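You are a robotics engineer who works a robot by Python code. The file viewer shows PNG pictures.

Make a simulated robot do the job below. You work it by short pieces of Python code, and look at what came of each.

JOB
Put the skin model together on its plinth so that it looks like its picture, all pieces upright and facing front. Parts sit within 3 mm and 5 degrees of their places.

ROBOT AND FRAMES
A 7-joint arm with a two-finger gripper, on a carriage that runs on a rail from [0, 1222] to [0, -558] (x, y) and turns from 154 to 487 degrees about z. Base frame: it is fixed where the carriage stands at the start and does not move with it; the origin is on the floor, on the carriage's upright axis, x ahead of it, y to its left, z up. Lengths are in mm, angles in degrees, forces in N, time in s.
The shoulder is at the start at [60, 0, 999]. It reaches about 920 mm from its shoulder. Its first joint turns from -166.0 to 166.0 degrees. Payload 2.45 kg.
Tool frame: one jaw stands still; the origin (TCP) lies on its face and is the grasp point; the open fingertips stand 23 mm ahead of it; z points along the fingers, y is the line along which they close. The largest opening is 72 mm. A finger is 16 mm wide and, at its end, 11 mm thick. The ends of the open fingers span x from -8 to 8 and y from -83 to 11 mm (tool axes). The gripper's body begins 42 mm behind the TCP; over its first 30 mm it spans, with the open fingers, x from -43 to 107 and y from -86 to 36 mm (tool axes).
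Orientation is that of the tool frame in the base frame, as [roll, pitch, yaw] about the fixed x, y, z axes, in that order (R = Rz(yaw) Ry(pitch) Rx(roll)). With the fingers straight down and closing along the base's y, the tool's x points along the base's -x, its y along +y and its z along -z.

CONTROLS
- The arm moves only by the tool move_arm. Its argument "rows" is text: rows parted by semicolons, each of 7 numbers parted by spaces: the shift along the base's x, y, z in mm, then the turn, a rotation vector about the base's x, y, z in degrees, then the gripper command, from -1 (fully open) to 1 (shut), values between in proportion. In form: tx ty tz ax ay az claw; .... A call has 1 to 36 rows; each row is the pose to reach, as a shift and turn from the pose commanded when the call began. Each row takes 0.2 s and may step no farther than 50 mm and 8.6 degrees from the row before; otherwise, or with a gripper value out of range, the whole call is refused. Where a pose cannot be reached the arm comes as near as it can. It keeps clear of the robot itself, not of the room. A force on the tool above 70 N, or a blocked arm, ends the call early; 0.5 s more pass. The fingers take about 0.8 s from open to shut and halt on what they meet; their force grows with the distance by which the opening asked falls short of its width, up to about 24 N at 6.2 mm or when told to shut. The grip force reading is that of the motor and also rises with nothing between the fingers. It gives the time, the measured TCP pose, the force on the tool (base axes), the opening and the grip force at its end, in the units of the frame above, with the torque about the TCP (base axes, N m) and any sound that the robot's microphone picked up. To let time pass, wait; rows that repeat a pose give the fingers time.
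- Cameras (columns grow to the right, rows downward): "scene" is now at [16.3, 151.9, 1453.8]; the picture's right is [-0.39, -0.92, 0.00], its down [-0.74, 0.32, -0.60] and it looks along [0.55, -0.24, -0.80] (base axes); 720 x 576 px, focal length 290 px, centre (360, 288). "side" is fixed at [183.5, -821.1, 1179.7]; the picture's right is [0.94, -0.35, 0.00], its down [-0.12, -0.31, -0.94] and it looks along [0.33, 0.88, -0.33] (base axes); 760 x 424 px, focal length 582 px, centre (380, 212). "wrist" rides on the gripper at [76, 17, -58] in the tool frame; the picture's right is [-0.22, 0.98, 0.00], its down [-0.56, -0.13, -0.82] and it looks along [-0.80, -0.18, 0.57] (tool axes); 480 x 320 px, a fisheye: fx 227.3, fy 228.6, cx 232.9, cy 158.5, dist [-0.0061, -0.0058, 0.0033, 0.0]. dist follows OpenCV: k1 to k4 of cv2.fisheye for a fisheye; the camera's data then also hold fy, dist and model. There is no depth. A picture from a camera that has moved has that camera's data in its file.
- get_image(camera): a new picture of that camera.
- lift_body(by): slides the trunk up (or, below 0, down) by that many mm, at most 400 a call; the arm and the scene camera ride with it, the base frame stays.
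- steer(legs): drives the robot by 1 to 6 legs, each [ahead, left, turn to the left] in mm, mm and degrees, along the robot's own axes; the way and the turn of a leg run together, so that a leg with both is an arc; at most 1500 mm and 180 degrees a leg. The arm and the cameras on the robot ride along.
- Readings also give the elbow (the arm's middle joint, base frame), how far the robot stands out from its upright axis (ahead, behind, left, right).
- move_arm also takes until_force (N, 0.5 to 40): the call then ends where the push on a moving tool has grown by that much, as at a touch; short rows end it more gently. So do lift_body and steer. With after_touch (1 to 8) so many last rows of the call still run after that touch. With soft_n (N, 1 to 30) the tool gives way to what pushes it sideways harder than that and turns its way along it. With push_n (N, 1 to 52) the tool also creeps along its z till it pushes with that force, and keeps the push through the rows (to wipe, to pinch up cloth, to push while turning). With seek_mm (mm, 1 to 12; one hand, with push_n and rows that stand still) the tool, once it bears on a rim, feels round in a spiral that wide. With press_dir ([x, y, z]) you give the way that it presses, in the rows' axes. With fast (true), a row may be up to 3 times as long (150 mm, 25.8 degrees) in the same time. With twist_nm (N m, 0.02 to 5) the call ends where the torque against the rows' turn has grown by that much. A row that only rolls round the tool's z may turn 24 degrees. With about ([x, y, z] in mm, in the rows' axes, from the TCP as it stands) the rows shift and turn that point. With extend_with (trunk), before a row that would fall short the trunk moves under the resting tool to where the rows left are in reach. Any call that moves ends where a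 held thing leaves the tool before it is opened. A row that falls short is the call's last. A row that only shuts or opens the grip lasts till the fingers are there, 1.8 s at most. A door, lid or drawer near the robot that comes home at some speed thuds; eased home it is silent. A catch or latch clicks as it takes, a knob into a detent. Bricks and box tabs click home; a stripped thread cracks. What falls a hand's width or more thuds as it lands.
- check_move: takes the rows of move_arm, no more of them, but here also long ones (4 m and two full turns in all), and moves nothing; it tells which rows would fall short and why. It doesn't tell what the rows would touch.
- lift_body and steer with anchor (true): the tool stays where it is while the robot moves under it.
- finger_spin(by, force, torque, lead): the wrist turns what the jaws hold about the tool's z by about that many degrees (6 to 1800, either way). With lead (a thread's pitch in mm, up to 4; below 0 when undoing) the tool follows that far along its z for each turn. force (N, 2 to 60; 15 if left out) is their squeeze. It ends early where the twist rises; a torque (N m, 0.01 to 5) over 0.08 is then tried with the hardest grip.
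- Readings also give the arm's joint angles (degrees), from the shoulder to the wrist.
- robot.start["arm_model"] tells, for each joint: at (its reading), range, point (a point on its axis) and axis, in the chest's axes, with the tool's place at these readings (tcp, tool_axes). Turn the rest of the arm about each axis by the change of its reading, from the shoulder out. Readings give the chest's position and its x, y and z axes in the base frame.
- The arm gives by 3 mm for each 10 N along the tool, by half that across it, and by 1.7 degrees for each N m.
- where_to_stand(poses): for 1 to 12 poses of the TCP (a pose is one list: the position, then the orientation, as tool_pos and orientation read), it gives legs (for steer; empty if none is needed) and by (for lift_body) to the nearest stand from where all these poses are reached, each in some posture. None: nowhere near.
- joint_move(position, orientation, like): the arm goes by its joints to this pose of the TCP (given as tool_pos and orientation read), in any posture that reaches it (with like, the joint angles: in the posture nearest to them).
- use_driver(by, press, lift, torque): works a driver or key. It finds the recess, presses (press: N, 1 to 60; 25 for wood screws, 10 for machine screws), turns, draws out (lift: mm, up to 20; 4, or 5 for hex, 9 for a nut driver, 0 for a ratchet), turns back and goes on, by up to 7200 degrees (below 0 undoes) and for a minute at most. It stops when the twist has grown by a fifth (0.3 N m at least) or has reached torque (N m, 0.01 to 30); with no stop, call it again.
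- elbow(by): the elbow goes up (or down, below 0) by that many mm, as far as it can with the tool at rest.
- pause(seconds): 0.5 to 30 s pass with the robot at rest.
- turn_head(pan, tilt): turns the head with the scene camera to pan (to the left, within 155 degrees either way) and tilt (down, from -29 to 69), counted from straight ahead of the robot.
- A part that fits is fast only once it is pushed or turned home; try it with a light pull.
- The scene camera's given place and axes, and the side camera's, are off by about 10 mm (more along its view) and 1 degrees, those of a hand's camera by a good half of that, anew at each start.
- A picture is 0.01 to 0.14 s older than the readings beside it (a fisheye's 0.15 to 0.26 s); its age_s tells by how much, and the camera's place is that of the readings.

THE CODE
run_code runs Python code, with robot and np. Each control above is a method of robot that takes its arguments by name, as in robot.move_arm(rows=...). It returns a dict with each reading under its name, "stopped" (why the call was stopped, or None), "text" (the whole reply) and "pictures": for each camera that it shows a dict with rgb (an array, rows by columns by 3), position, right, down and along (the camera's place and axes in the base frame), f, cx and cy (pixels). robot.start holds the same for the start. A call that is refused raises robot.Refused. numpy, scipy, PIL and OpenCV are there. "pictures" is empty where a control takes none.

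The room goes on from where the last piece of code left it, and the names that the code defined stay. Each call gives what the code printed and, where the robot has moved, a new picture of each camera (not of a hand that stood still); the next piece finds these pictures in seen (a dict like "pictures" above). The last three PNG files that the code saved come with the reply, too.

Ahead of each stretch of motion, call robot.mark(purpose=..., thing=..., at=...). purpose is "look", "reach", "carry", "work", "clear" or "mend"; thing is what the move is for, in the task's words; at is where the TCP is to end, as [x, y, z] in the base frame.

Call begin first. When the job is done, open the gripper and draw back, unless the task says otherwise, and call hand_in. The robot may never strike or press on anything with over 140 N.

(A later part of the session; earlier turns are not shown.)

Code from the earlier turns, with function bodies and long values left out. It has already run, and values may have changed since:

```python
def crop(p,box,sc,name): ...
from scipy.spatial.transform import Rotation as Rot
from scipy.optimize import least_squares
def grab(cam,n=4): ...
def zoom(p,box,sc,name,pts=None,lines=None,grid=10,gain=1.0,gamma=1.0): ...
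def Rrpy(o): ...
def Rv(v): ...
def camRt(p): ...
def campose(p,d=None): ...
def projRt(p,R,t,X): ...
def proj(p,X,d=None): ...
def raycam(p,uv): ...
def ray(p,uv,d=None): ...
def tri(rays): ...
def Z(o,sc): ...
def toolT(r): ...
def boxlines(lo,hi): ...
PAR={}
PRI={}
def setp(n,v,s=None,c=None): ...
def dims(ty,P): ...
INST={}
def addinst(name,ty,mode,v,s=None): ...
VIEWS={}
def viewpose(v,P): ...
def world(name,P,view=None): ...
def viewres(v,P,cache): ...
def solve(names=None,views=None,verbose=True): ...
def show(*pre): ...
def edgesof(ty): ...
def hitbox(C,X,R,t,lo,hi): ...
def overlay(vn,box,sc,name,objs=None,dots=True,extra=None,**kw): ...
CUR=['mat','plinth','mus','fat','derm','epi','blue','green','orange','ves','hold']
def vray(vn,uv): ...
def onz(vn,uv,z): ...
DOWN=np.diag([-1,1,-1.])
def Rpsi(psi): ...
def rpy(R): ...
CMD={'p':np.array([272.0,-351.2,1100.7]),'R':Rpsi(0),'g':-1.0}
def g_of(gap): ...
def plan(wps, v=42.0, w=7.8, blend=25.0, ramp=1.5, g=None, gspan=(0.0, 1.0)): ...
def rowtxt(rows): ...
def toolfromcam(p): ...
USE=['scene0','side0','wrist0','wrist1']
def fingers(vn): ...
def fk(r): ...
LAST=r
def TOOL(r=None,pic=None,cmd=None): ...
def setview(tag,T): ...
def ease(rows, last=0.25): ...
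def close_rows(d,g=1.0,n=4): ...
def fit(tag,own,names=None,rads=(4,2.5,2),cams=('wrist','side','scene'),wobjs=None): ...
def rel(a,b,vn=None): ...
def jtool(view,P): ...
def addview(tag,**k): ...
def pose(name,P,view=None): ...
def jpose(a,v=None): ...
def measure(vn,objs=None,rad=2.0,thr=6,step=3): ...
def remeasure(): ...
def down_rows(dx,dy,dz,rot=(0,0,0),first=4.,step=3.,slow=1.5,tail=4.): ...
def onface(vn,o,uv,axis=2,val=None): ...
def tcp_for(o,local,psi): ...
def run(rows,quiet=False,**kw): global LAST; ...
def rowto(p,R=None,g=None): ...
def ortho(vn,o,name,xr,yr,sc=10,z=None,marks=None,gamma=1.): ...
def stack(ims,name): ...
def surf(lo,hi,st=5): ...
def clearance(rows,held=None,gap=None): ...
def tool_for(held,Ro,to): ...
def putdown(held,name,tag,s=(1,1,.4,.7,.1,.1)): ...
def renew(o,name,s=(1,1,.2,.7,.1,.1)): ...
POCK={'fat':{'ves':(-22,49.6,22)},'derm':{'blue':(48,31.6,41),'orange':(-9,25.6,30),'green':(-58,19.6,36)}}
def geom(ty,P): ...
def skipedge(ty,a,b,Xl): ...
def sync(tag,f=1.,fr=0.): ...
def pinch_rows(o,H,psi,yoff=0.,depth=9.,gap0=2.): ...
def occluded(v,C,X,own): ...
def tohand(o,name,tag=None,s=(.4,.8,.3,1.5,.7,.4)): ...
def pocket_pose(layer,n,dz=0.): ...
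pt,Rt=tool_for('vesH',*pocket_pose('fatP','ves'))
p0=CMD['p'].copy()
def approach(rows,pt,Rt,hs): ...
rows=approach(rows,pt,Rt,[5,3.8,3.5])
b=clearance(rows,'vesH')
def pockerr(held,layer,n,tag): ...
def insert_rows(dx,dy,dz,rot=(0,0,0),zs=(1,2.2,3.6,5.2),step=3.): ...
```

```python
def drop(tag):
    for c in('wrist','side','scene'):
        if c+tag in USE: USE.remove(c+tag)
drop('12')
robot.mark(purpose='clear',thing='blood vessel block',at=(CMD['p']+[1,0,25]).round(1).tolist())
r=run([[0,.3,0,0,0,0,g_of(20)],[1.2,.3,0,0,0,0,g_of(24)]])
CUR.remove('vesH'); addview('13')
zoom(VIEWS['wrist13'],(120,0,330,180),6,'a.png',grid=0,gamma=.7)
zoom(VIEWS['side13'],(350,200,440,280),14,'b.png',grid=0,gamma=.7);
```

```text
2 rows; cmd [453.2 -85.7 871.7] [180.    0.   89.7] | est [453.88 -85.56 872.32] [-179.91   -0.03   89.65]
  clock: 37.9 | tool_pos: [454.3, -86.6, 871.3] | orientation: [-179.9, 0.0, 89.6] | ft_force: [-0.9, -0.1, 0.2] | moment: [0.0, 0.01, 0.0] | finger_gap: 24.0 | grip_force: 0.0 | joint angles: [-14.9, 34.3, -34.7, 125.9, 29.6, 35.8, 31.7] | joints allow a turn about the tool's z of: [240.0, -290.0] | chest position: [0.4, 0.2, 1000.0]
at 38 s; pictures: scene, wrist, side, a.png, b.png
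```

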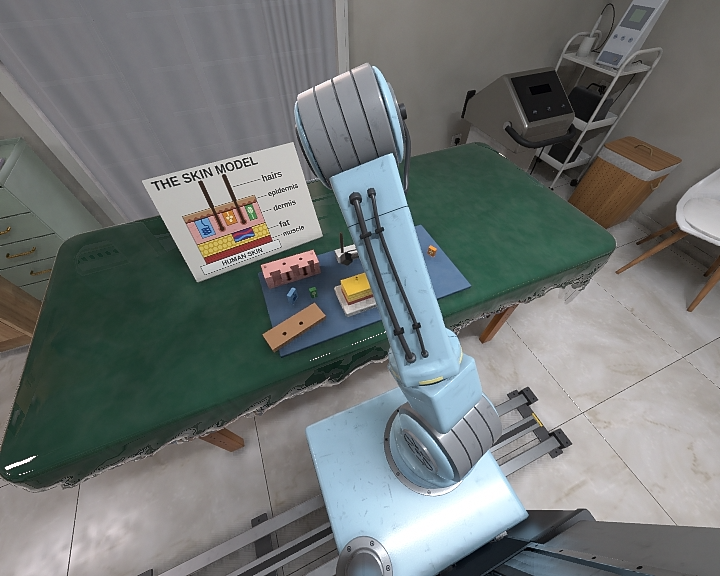

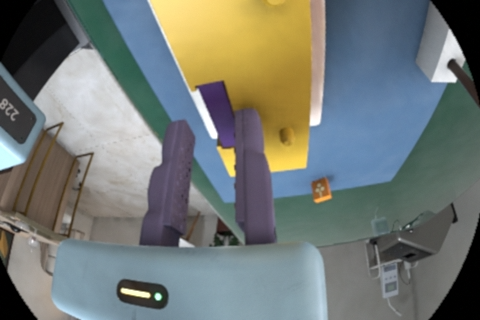

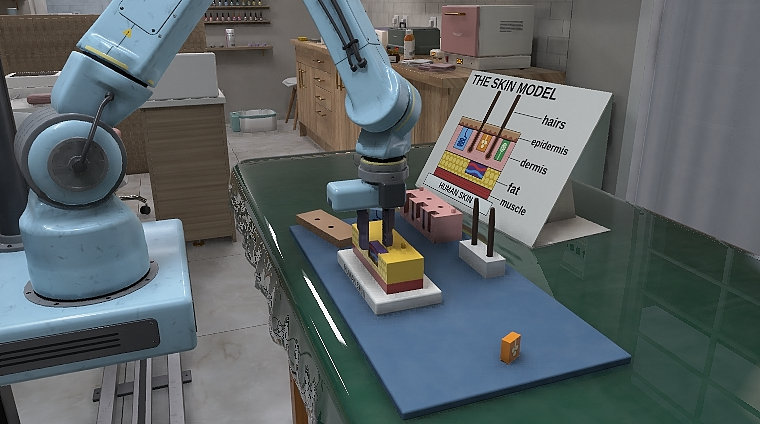

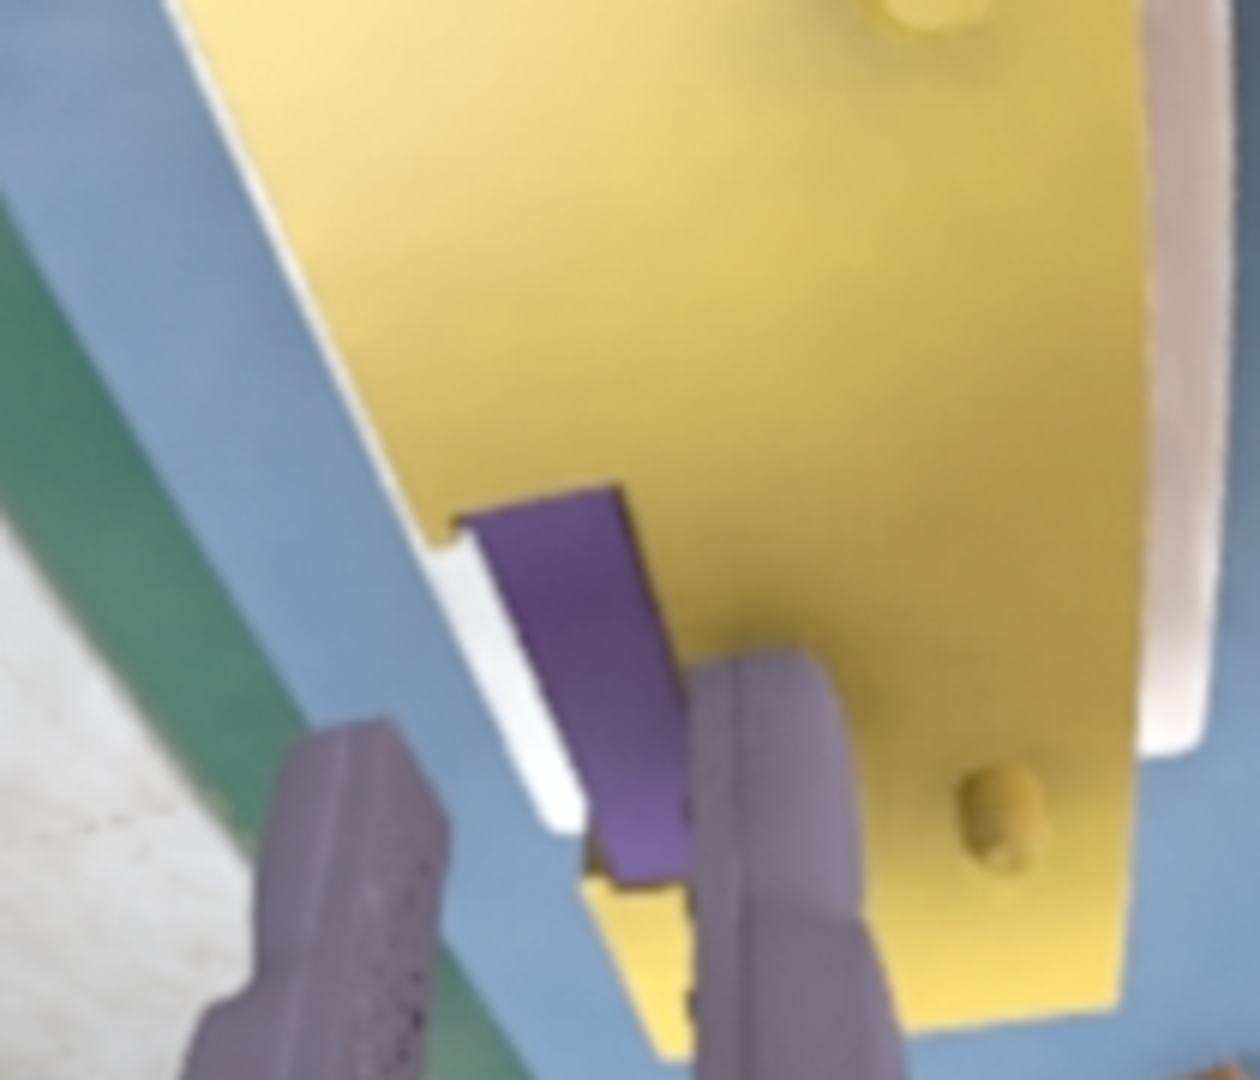

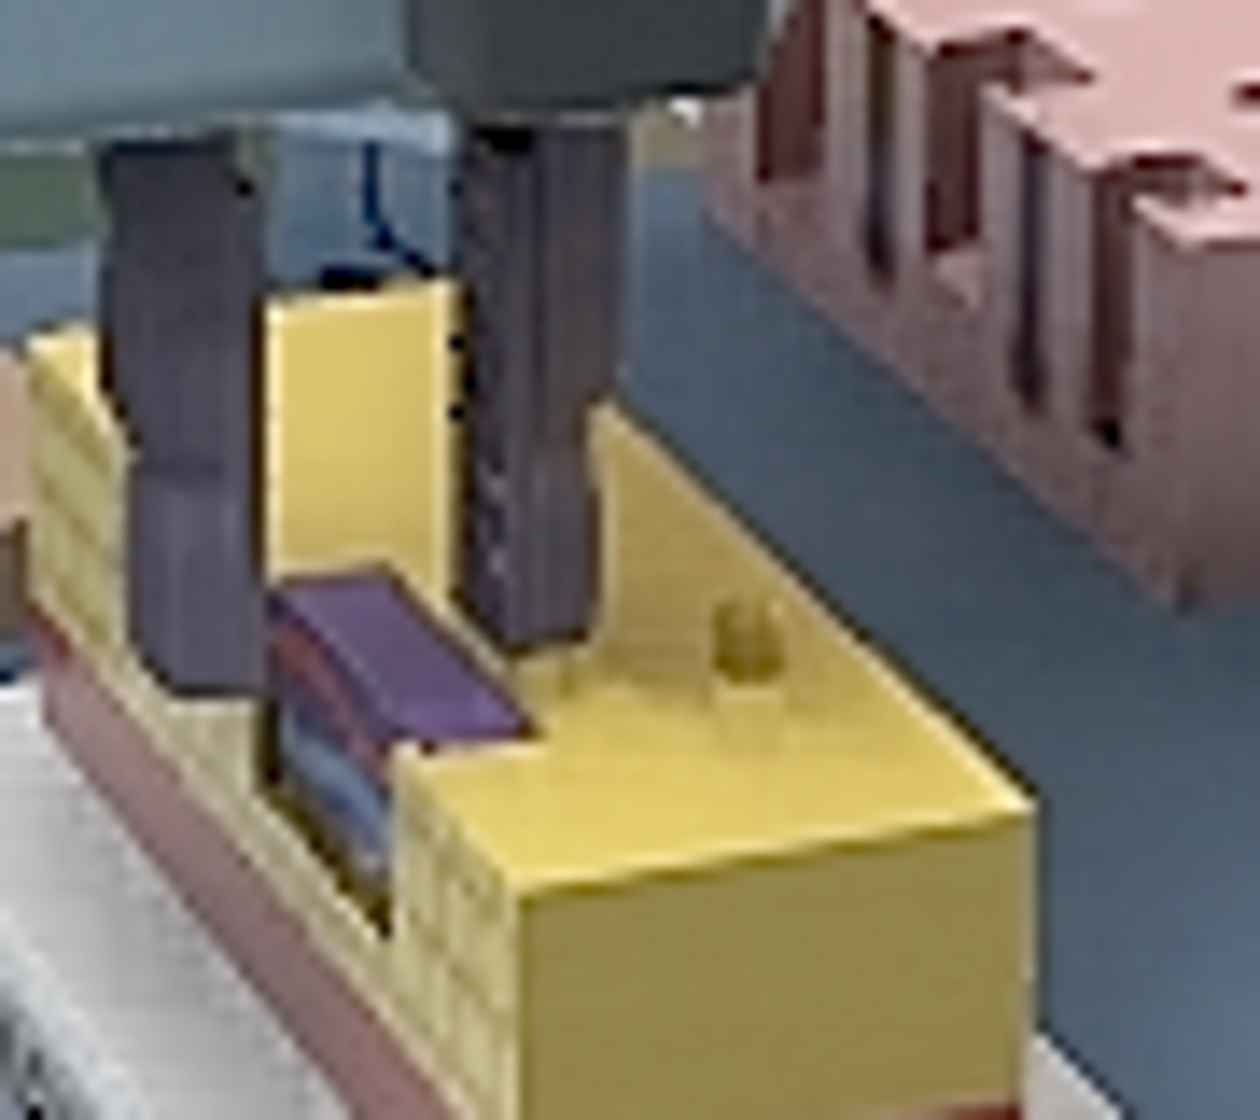

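```python
CMD['p']=CMD['p']+[.5,-.2,.2]
pg,Rg=tcp_for('derm',[27.4+7,13,45],-90); p0=CMD['p'].copy(); print(pg)
rows=ease(plan([(p0+[0,0,45],None),(pg+[0,0,88],Rg),(pg+[0,0,50],None)],blend=[22,25],g=-1))
b=clearance(rows); assert min(v[0] for k,v in b.items() if k!='fatP')>8
robot.mark(purpose='reach',thing='dermis layer',at=pg.round(1).tolist())
r=run(rows); addview('14')
for vn in USE:
    for o in VIEWS[vn]['edges']:
        if INST[o][0] in POCK: measure(vn,[o])
fit('14',['derm'],cams=('wrist',)); solve(views=USE,verbose=False); fit('14',['derm'],cams=('wrist',),rads=(2,)); solve(views=USE)
show('c_w','zmat','x_derm','x_fatP','j_14','k_','h_','x_blue','x_green','d_blue','d_green'); print(jtool(VIEWS['wrist14'],PAR)[1]-CMD['p'])
overlay('wrist14',(0,0,480,320),3,'a.png',grid=0)
ortho('wrist14','derm','b.png',(-35,35),(-85,85),sc=8);
```

```text
[659.25695675 139.94647995 822.94654385]
clearance {'fatP': (4.3, 0.25), 'fatPpR': (10.5, 0.5), 'derm': (23.3, 12.0)}
12 rows; cmd [659.3 139.9 872.9] [180.    0.   90.1] | est [660.18 139.17 874.28] [179.91   0.11  90.05]
  clock: 40.5 | tool_pos: [660.3, 139.9, 873.5] | orientation: [179.9, 0.2, 90.1] | ft_force: [0.4, 0.4, 0.2] | moment: [0.01, 0.0, -0.01] | finger_gap: 71.8 | grip_force: 0.1 | joint angles: [-32.9, 56.0, -37.0, 77.8, 17.2, 68.1, 60.4] | joints allow a turn about the tool's z of: [180.0, -280.0] | chest position: [0.4, 0.2, 999.7]
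{'scene0': 0.33, 'side0': 0.43, 'wrist0': 0.43, 'wrist1': 0.46, 'wrist2': 1.04, 'wrist3': 0.5, 'side3': 1.42, 'wrist4': 0.37, 'side4': 0.5, 'scene4': 0.33, 'wrist5': 0.71, 'side5': 0.53, 'wrist6': 0.67, 'side6': 0.47, 'wrist7': 0.43, 'side7': 0.82, 'wrist8': 0.5, 'side8': 0.52, 'wrist9': 0.61, 'side9': 0.27, 'wrist10': 0.76, 'side10': 0.57, 'wrist11': 0.72, 'side11': 0.7, 'wrist14': 0.45}
c_wrist [-1.95 -5.02 -4.52 -1.24  0.11  0.02] +- [0.13 0.17 0.17 0.03 0.03 0.03]
zmat [777.92] +- [0.17]
h_mus [15.45] +- [0.07]
h_fat [31.76] +- [0.07]
h_derm [49.64] +- [0.11]
h_epi [15.58] +- [0.11]
d_blue [11.69 29.79 39.22] +- [0.21 0.33 0.18]
d_green [12.48 17.61 34.07] +- [0.21 0.35 0.33]
x_derm [625.04 126.92   0.06] +- [0.2  0.21 0.07]
x_blue [529.98 149.55  44.57] +- [0.25 0.29 0.78]
x_green [521.08  92.5   -7.07] +- [0.24 0.31 0.97]
x_fatP [464.97 -62.72 815.81  -0.3   -0.13   0.06] +- [0.13 0.14 0.18 0.06 0.04 0.06]
k_x [-11.17 -24.58] +- [0.05 1.  ]
k_ves [-22.07  49.4   22.  ] +- [0.08 0.16 1.  ]
k_blue [48.12 31.11 41.  ] +- [0.12 0.19 1.  ]
k_orange [-8.7  25.14 30.  ] +- [0.19 0.31 1.  ]
k_green [-57.68  19.18  36.  ] +- [0.3  0.49 1.  ]
j_14 [-0.15 -0.05  2.67 -0.01  0.11  0.03] +- [0.22 0.23 0.17 0.04 0.04 0.04]
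[ 0.77068383 -0.82132062  3.99966352]
at 41 s; pictures: scene, wrist, side, a.png, b.png
```

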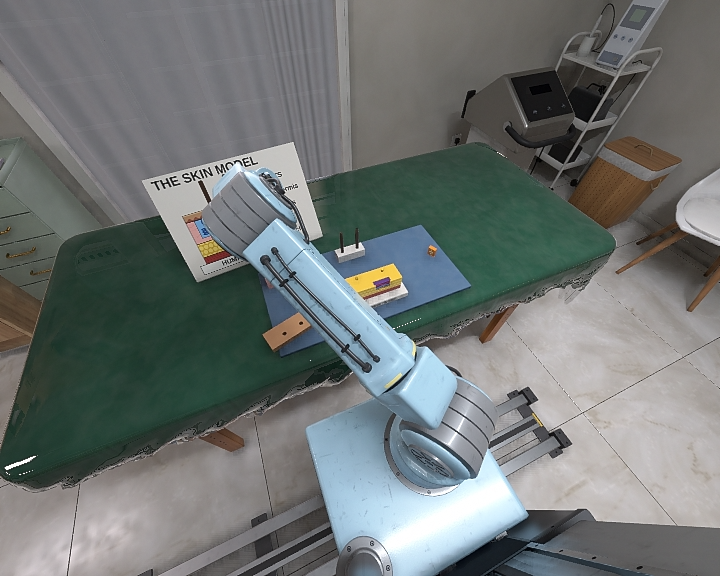

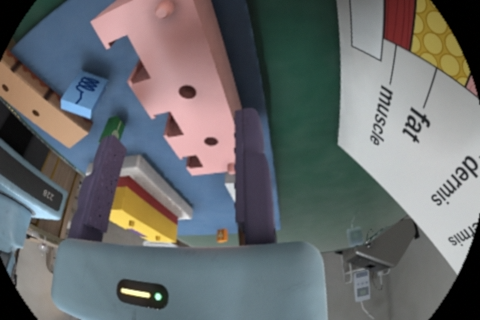

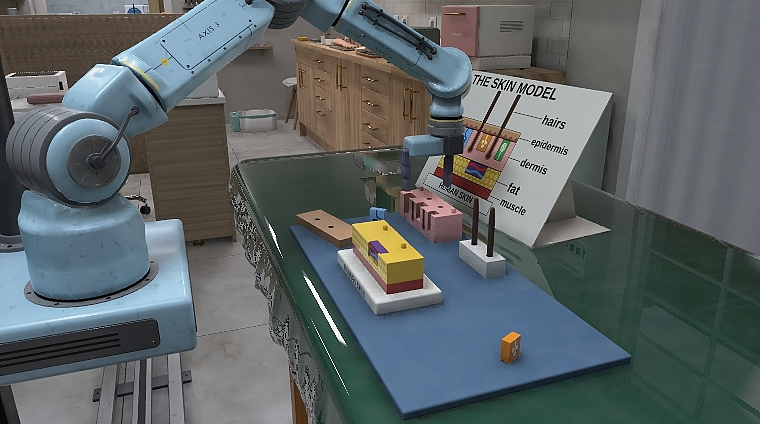

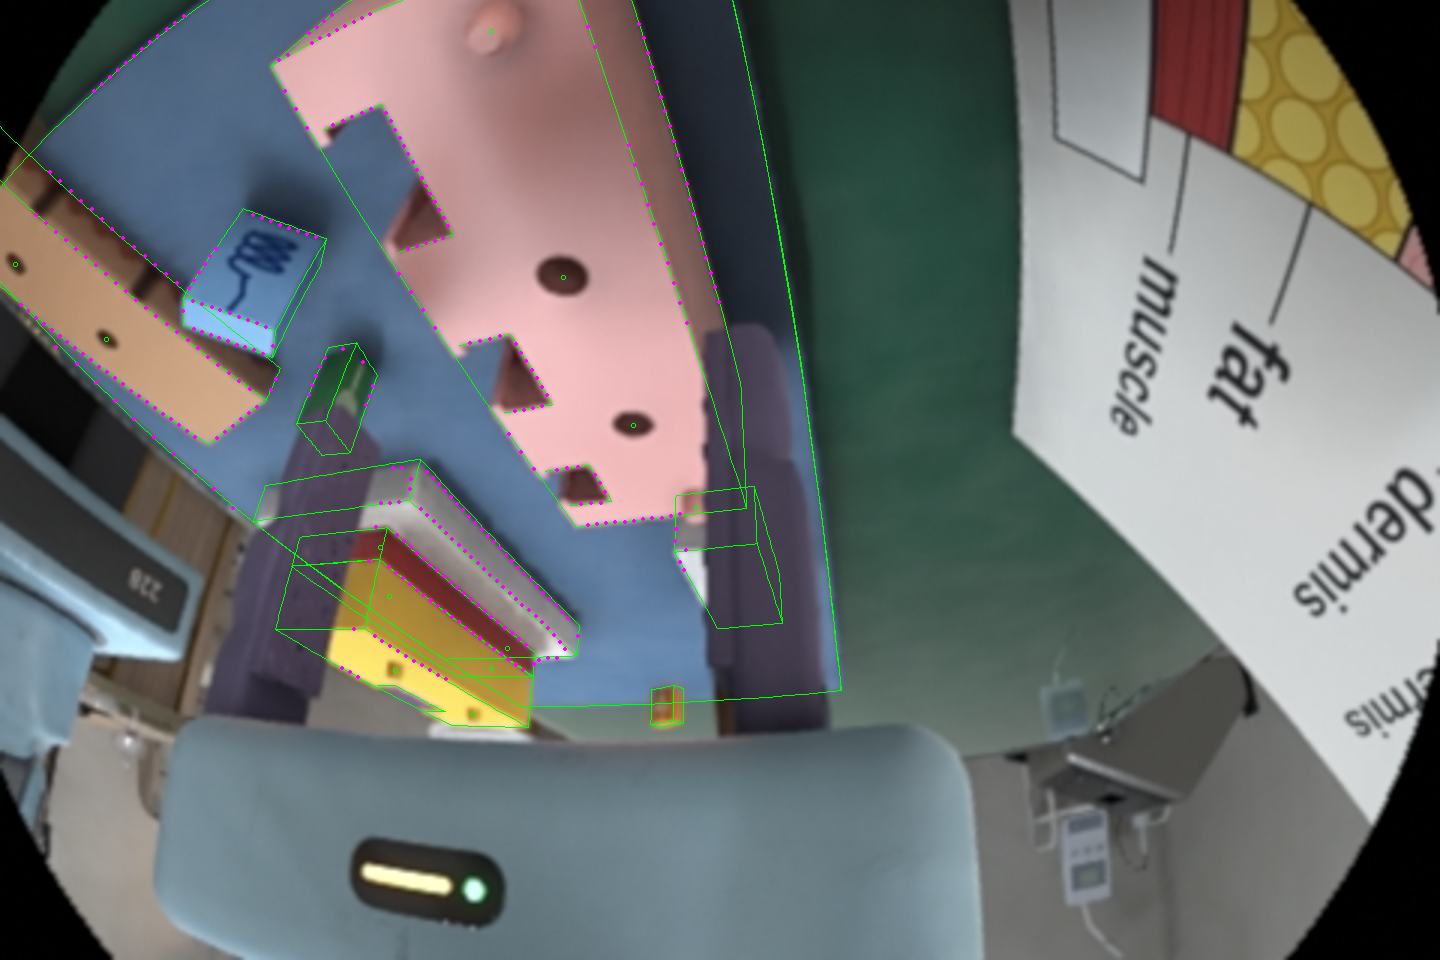

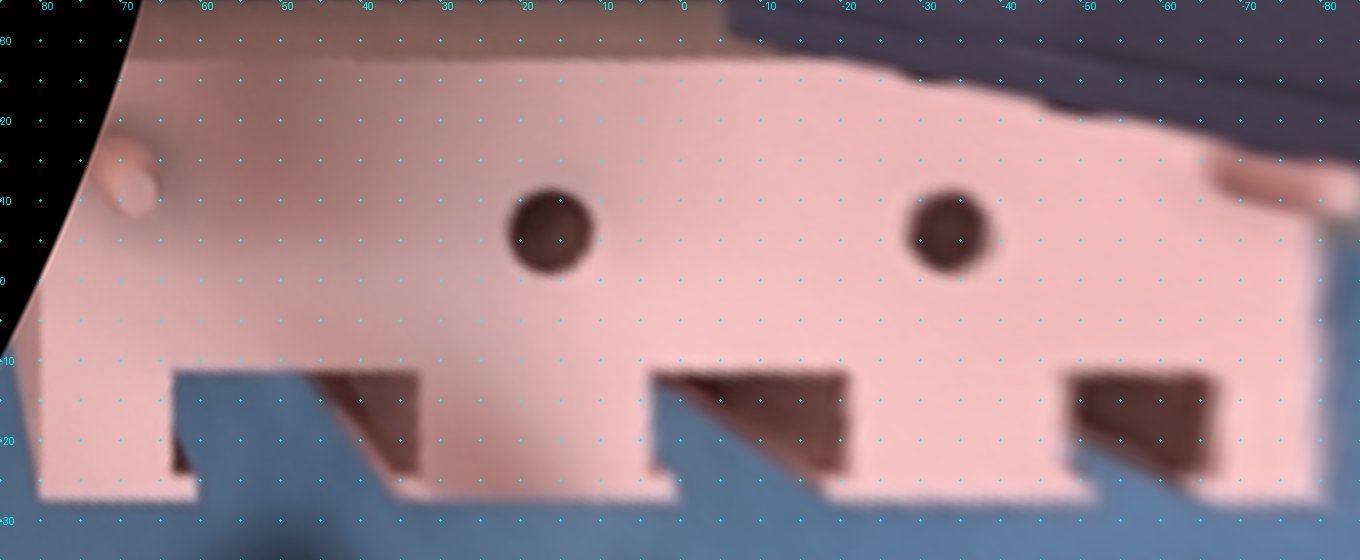

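```python
PRI['j_14'][1][:]=[.8,.8,4,.1,.1,.1]
solve(views=USE,verbose=False); show('x_derm','j_14','k_')
def grip_rows(o,psi,yoff,z,gap0=4):
    s=-np.sign(psi)
    p1,Rg=tcp_for(o,[s*(27.4+gap0),yoff,z+.5],psi); p2,_=tcp_for(o,[s*28.4,yoff,z],psi); p3,_=tcp_for(o,[s*27.5,yoff,z],psi)
    return np.vstack([plan([(p1,Rg)],v=20),rowto(p2,Rg,g_of(65)),rowto(p3,Rg,g_of(57)),rowto(p3,Rg,1)])
CMD['p']=CMD['p']+[.5,-.4,.3]
r=run(grip_rows('derm',-90,13,45)); addview('15'); 
for c in('wrist','side','scene'): VIEWS[c+'15']['objs']=[o if o!='derm' else 'dermH' for o in CUR]
tohand('derm','dermH',s=(1,1,1,1,.5,.5)); fit('15',['dermH'],cams=('wrist','side')); show('x_dermH','j_15'); sync('15',1,.7)
overlay('wrist15',(0,0,480,320),3,'a.png',grid=0)
Rm,tm=jpose('fatP'); pt,Rt=tool_for('dermH',Rv([0,0,-.15]),tm+[0,0,32]); print(pt,rpy(Rt))
p0=CMD['p'].copy()
rows=approach(plan([(p0+[-5,0,105],None),(pt+[0,0,34],Rt),(pt+[0,0,19],Rt)],blend=[55,15],v=36),pt,Rt,[15.5,14.3,14])
b=clearance(rows,'dermH')
```

```text
x_derm [624.97 126.89   0.08] +- [0.25 0.27 0.08]
k_x [-11.2  -24.58] +- [0.05 1.  ]
k_ves [-22.06  49.44  22.  ] +- [0.08 0.16 1.  ]
k_blue [48.05 31.2  41.  ] +- [0.13 0.19 1.  ]
k_orange [-8.89 25.18 30.  ] +- [0.19 0.31 1.  ]
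k_green [-57.91  19.18  36.  ] +- [0.3  0.49 1.  ]
j_14 [-0.14 -0.05  3.53  0.07  0.06  0.04] +- [0.3  0.33 0.22 0.06 0.06 0.06]
7 rows; cmd [652.4 139.9 823. ] [180.    0.   90.1] | est [651.92 140.44 822.57] [179.86   0.03  90.11]
  clock: 43.1 | tool_pos: [651.5, 140.6, 822.1] | orientation: [179.9, 0.1, 90.2] | ft_force: [0.9, 0.3, 0.7] | moment: [-0.16, 0.09, -0.05] | finger_gap: 54.9 | grip_force: 23.8 | joint angles: [-32.7, 59.3, -34.9, 80.8, 22.2, 60.8, 60.6] | joints allow a turn about the tool's z of: [180.0, -290.0] | chest position: [0.4, 0.2, 999.7]
dermH prior [-13.29 -27.27  44.67  89.96   0.14   0.03]
j_15 [-0.36 -0.1  -0.2   0.05 -0.01 -0.03] +- [0.14 0.13 0.1  0.04 0.04 0.04]
x_dermH [-13.25 -27.37  44.55  90.17   0.16  -0.03] +- [0.05 0.07 0.05 0.04 0.07 0.04]
sync [-0.7   0.24 -0.47] [ 0.02 -0.15  0.01]
[492.25515184 -49.6651132  892.52312502] [179.83550688  -0.03421478  89.68204444]
clearance {'fatP': (14.1, 14.0), 'fatPpL': (4.7, 14.0), 'fatPpR': (4.6, 14.0)}
at 43 s; pictures: scene, wrist, side, a.png
```

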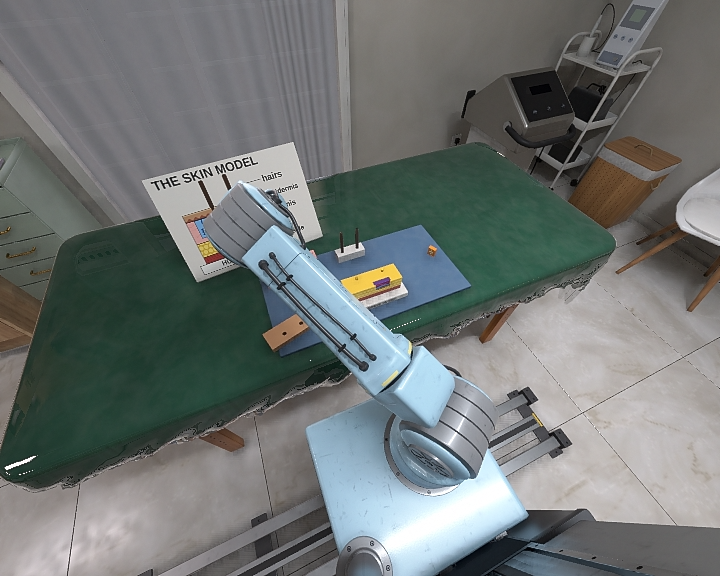

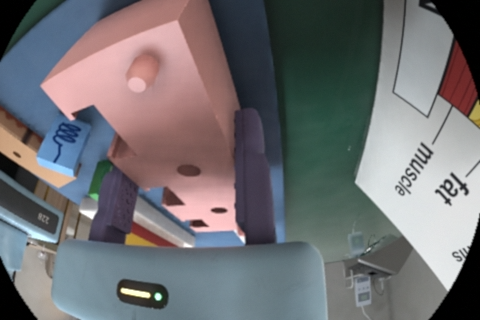

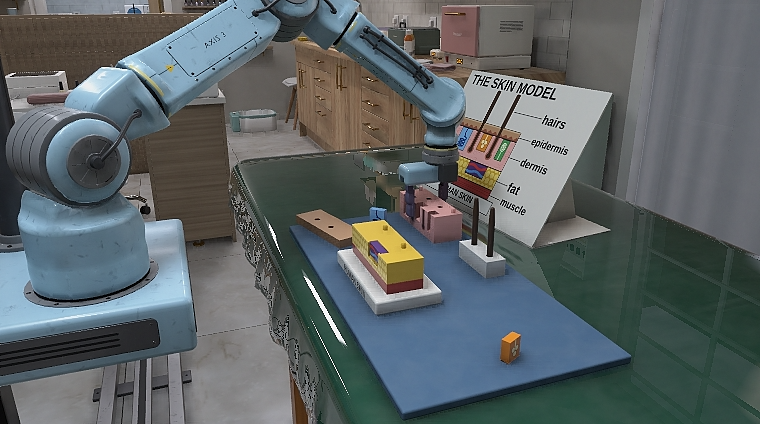

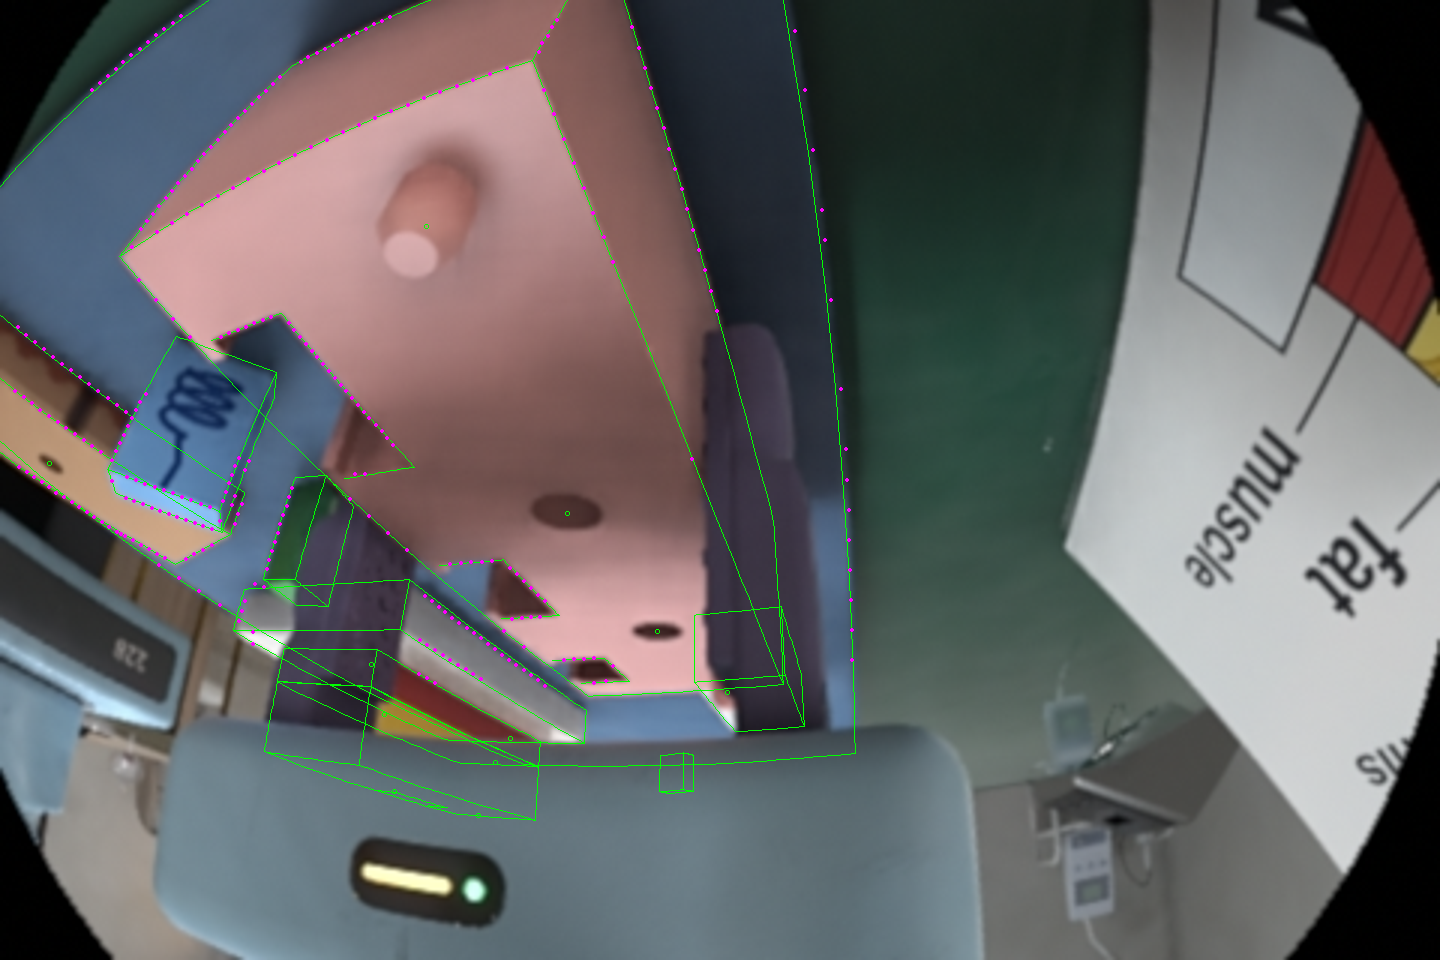

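```python
robot.mark(purpose='carry',thing='dermis layer',at=pt.round(1).tolist())
r=run(rows); addview('16'); PRI['j_16'][1][:3]=[.5,.5,.8]
addinst('dermH2','derm','hand',PAR['x_dermH'],[.3,.3,.3,.3,.3,.5]); CUR[CUR.index('dermH')]='dermH2'
for c in('wrist','side','scene'): VIEWS[c+'16']['objs']=list(CUR)
fit('16',['dermH2'],cams=('wrist','side')); print(rel('dermH2','fatP','wrist16'))
solve(views=USE,verbose=False); show('x_dermH2','x_fatP','j_16'); print(rel('dermH2','fatP','wrist16')); print(jtool(VIEWS['wrist16'],PAR)[1]-CMD['p'])
overlay('wrist16',(0,0,480,320),3,'a.png',grid=0)
overlay('side16',(320,170,470,310),9,'b.png',grid=0,objs=['dermH2','fatP'],gamma=.8)
```

```text
14 rows; cmd [492.3 -49.7 906.5] [179.8  -0.   89.7] | est [492.34 -48.99 907.01] [179.79   0.02  89.73]
  clock: 46.3 | tool_pos: [492.9, -51.2, 907.5] | orientation: [179.8, 0.1, 89.7] | ft_force: [-1.1, -0.3, -2.2] | moment: [0.01, -0.07, 0.0] | finger_gap: 54.9 | grip_force: 23.7 | joint angles: [-23.3, 33.7, -39.4, 118.6, 22.2, 45.5, 39.7] | joints allow a turn about the tool's z of: [230.0, -290.0] | chest position: [-0.0, 1.1, 998.3]
(array([ 0.62955503, -0.39213643, 47.07159418]), array([ 0.06717546, -0.08305655,  0.23136417]))
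x_fatP [464.94 -62.7  815.92  -0.29  -0.1    0.06] +- [0.12 0.13 0.16 0.06 0.04 0.06]
j_16 [ 0.55 -0.72  0.77  0.    0.03 -0.02] +- [0.16 0.25 0.17 0.04 0.04 0.04]
x_dermH2 [-13.22 -27.33  44.58  90.22   0.15  -0.01] +- [0.11 0.11 0.17 0.06 0.07 0.05]
(array([ 0.62324572, -0.41482243, 47.02735836]), array([ 0.07043886, -0.08672942,  0.22487129]))
[ 0.60815707 -0.27311677  1.08167155]
at 46 s; pictures: scene, wrist, side, a.png, b.png
```

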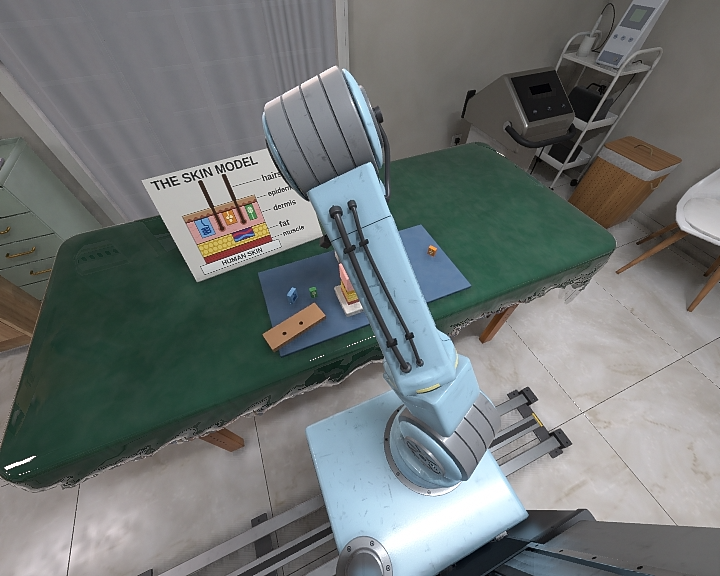

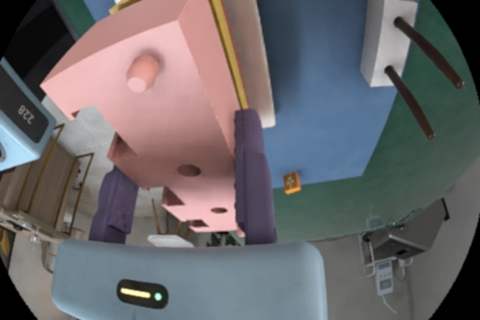

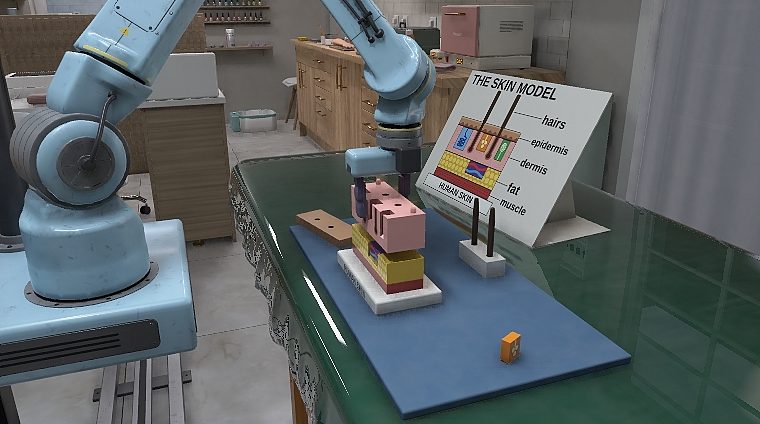

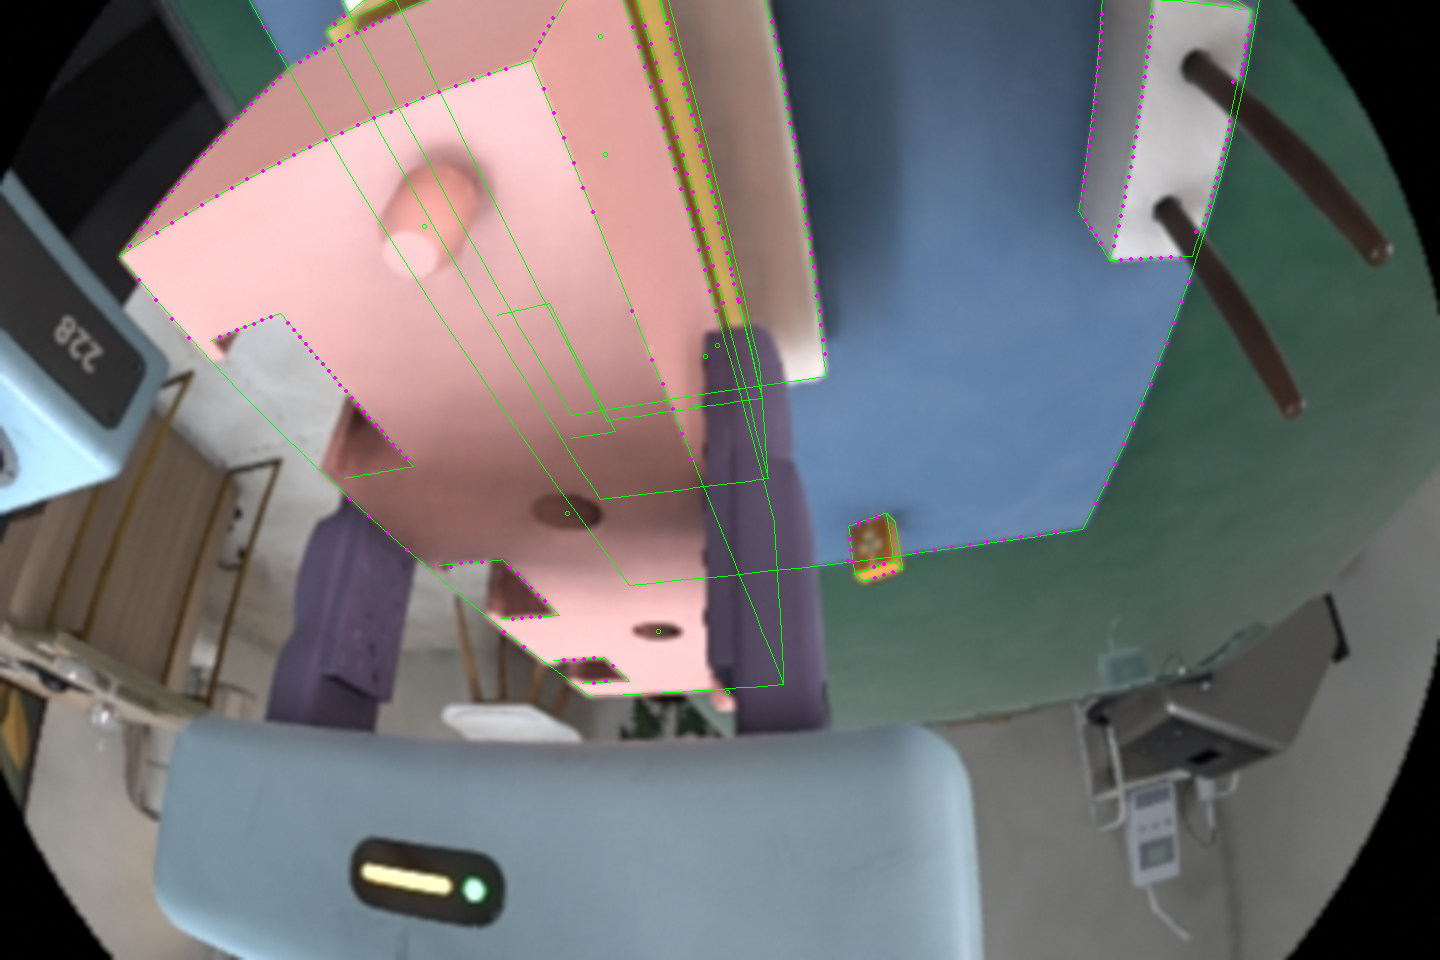

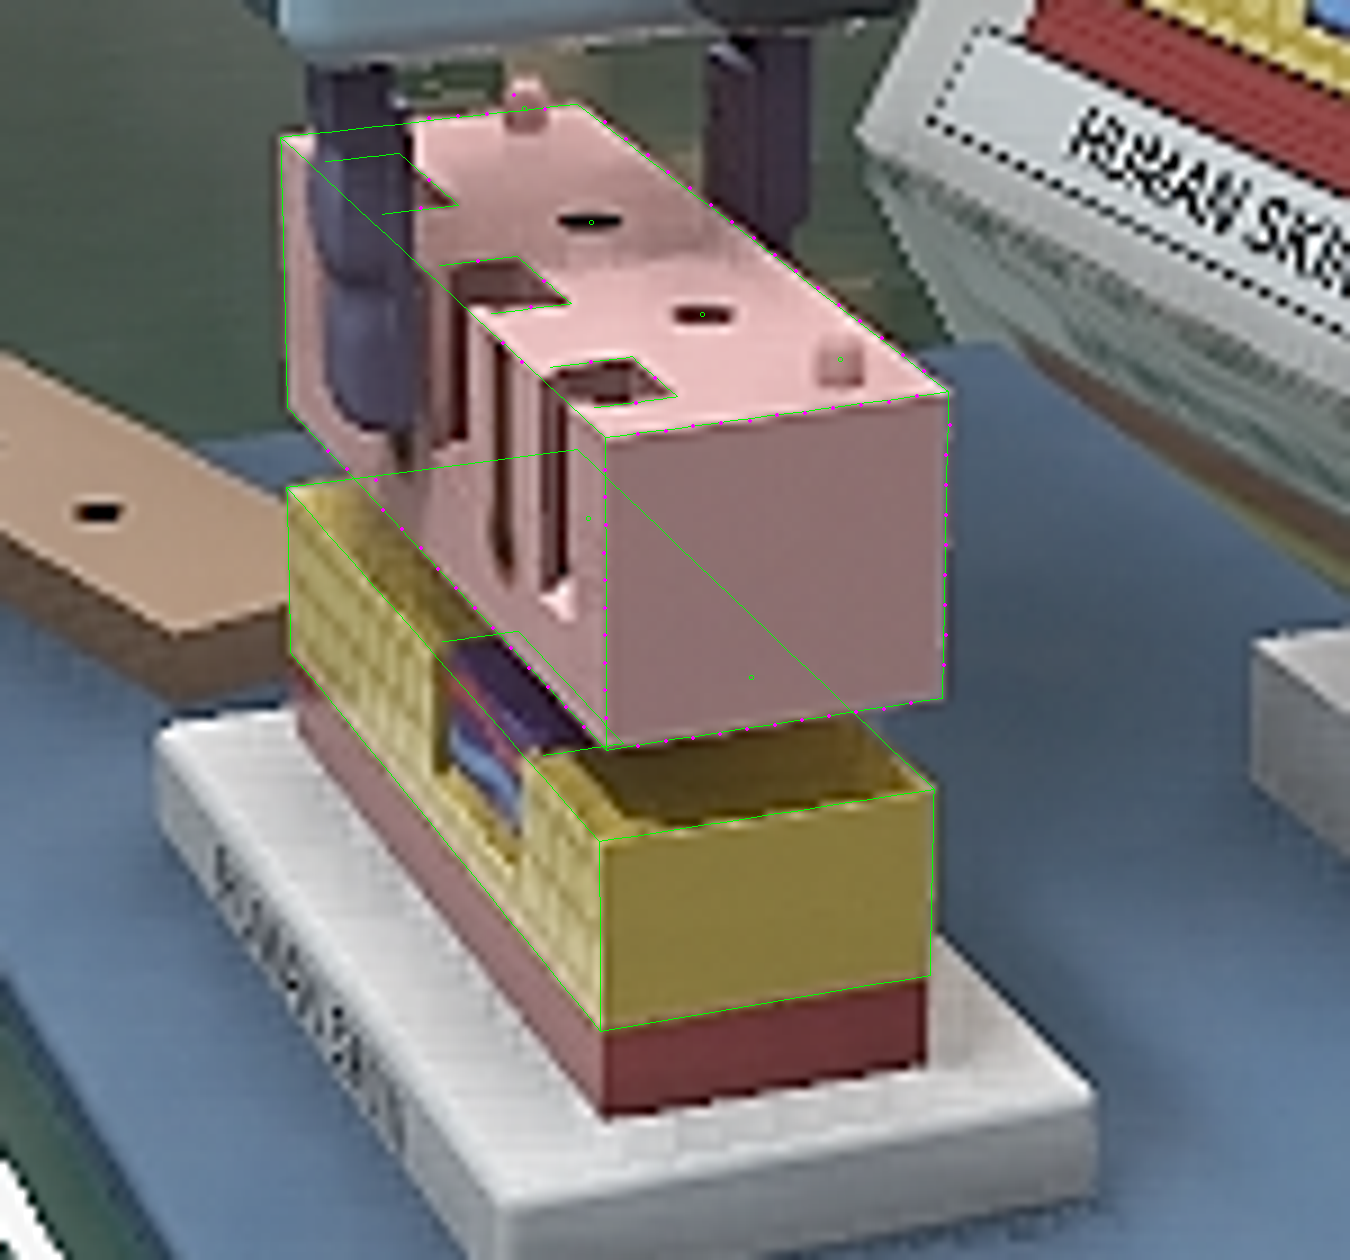

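```python
r=run(down_rows(-0.4,0.55,18.5),until_force=6)
addview('17'); PRI['j_17'][1][:3]=[.5,.5,.8]
fit('17',['dermH2'],cams=('wrist','side')); print(rel('dermH2','fatP','wrist17')); show('x_dermH2','j_17'); print(jtool(VIEWS['wrist17'],PAR)[1]-CMD['p'])
overlay('side17',(320,170,470,310),9,'b.png',grid=0,objs=['dermH2'],gamma=.8)
```

```text
8 rows; cmd [491.9 -49.1 892.4] [179.8  -0.   89.7] | est [492.3  -48.45 892.38] [179.78  -0.02  89.69]
  clock: 48.3 | tool_pos: [492.4, -49.6, 892.0] | orientation: [179.8, 0.1, 89.7] | ft_force: [-0.1, 0.5, -3.0] | moment: [0.02, -0.08, 0.0] | finger_gap: 54.9 | grip_force: 23.7 | joint angles: [-22.2, 35.1, -37.9, 119.2, 24.7, 43.2, 38.9] | joints allow a turn about the tool's z of: [230.0, -290.0] | chest position: [-0.0, 1.1, 998.2] | stopped in row 7: the force on the tool changed by as much as was asked; the commanded pose now lies on the row's line, as far along as the tool got
(array([ 0.34280055,  0.38438702, 32.09825422]), array([ 0.06967056, -0.08340947,  0.21951044]))
x_dermH2 [-13.25 -27.36  44.58  90.21   0.18  -0.05] +- [0.05 0.11 0.07 0.04 0.1  0.04]
j_17 [ 0.44 -0.48  0.32  0.01  0.01  0.03] +- [0.09 0.11 0.13 0.04 0.04 0.04]
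[ 0.72694869 -0.0453587   0.31132719]
at 48 s; pictures: scene, wrist, side, b.png
```

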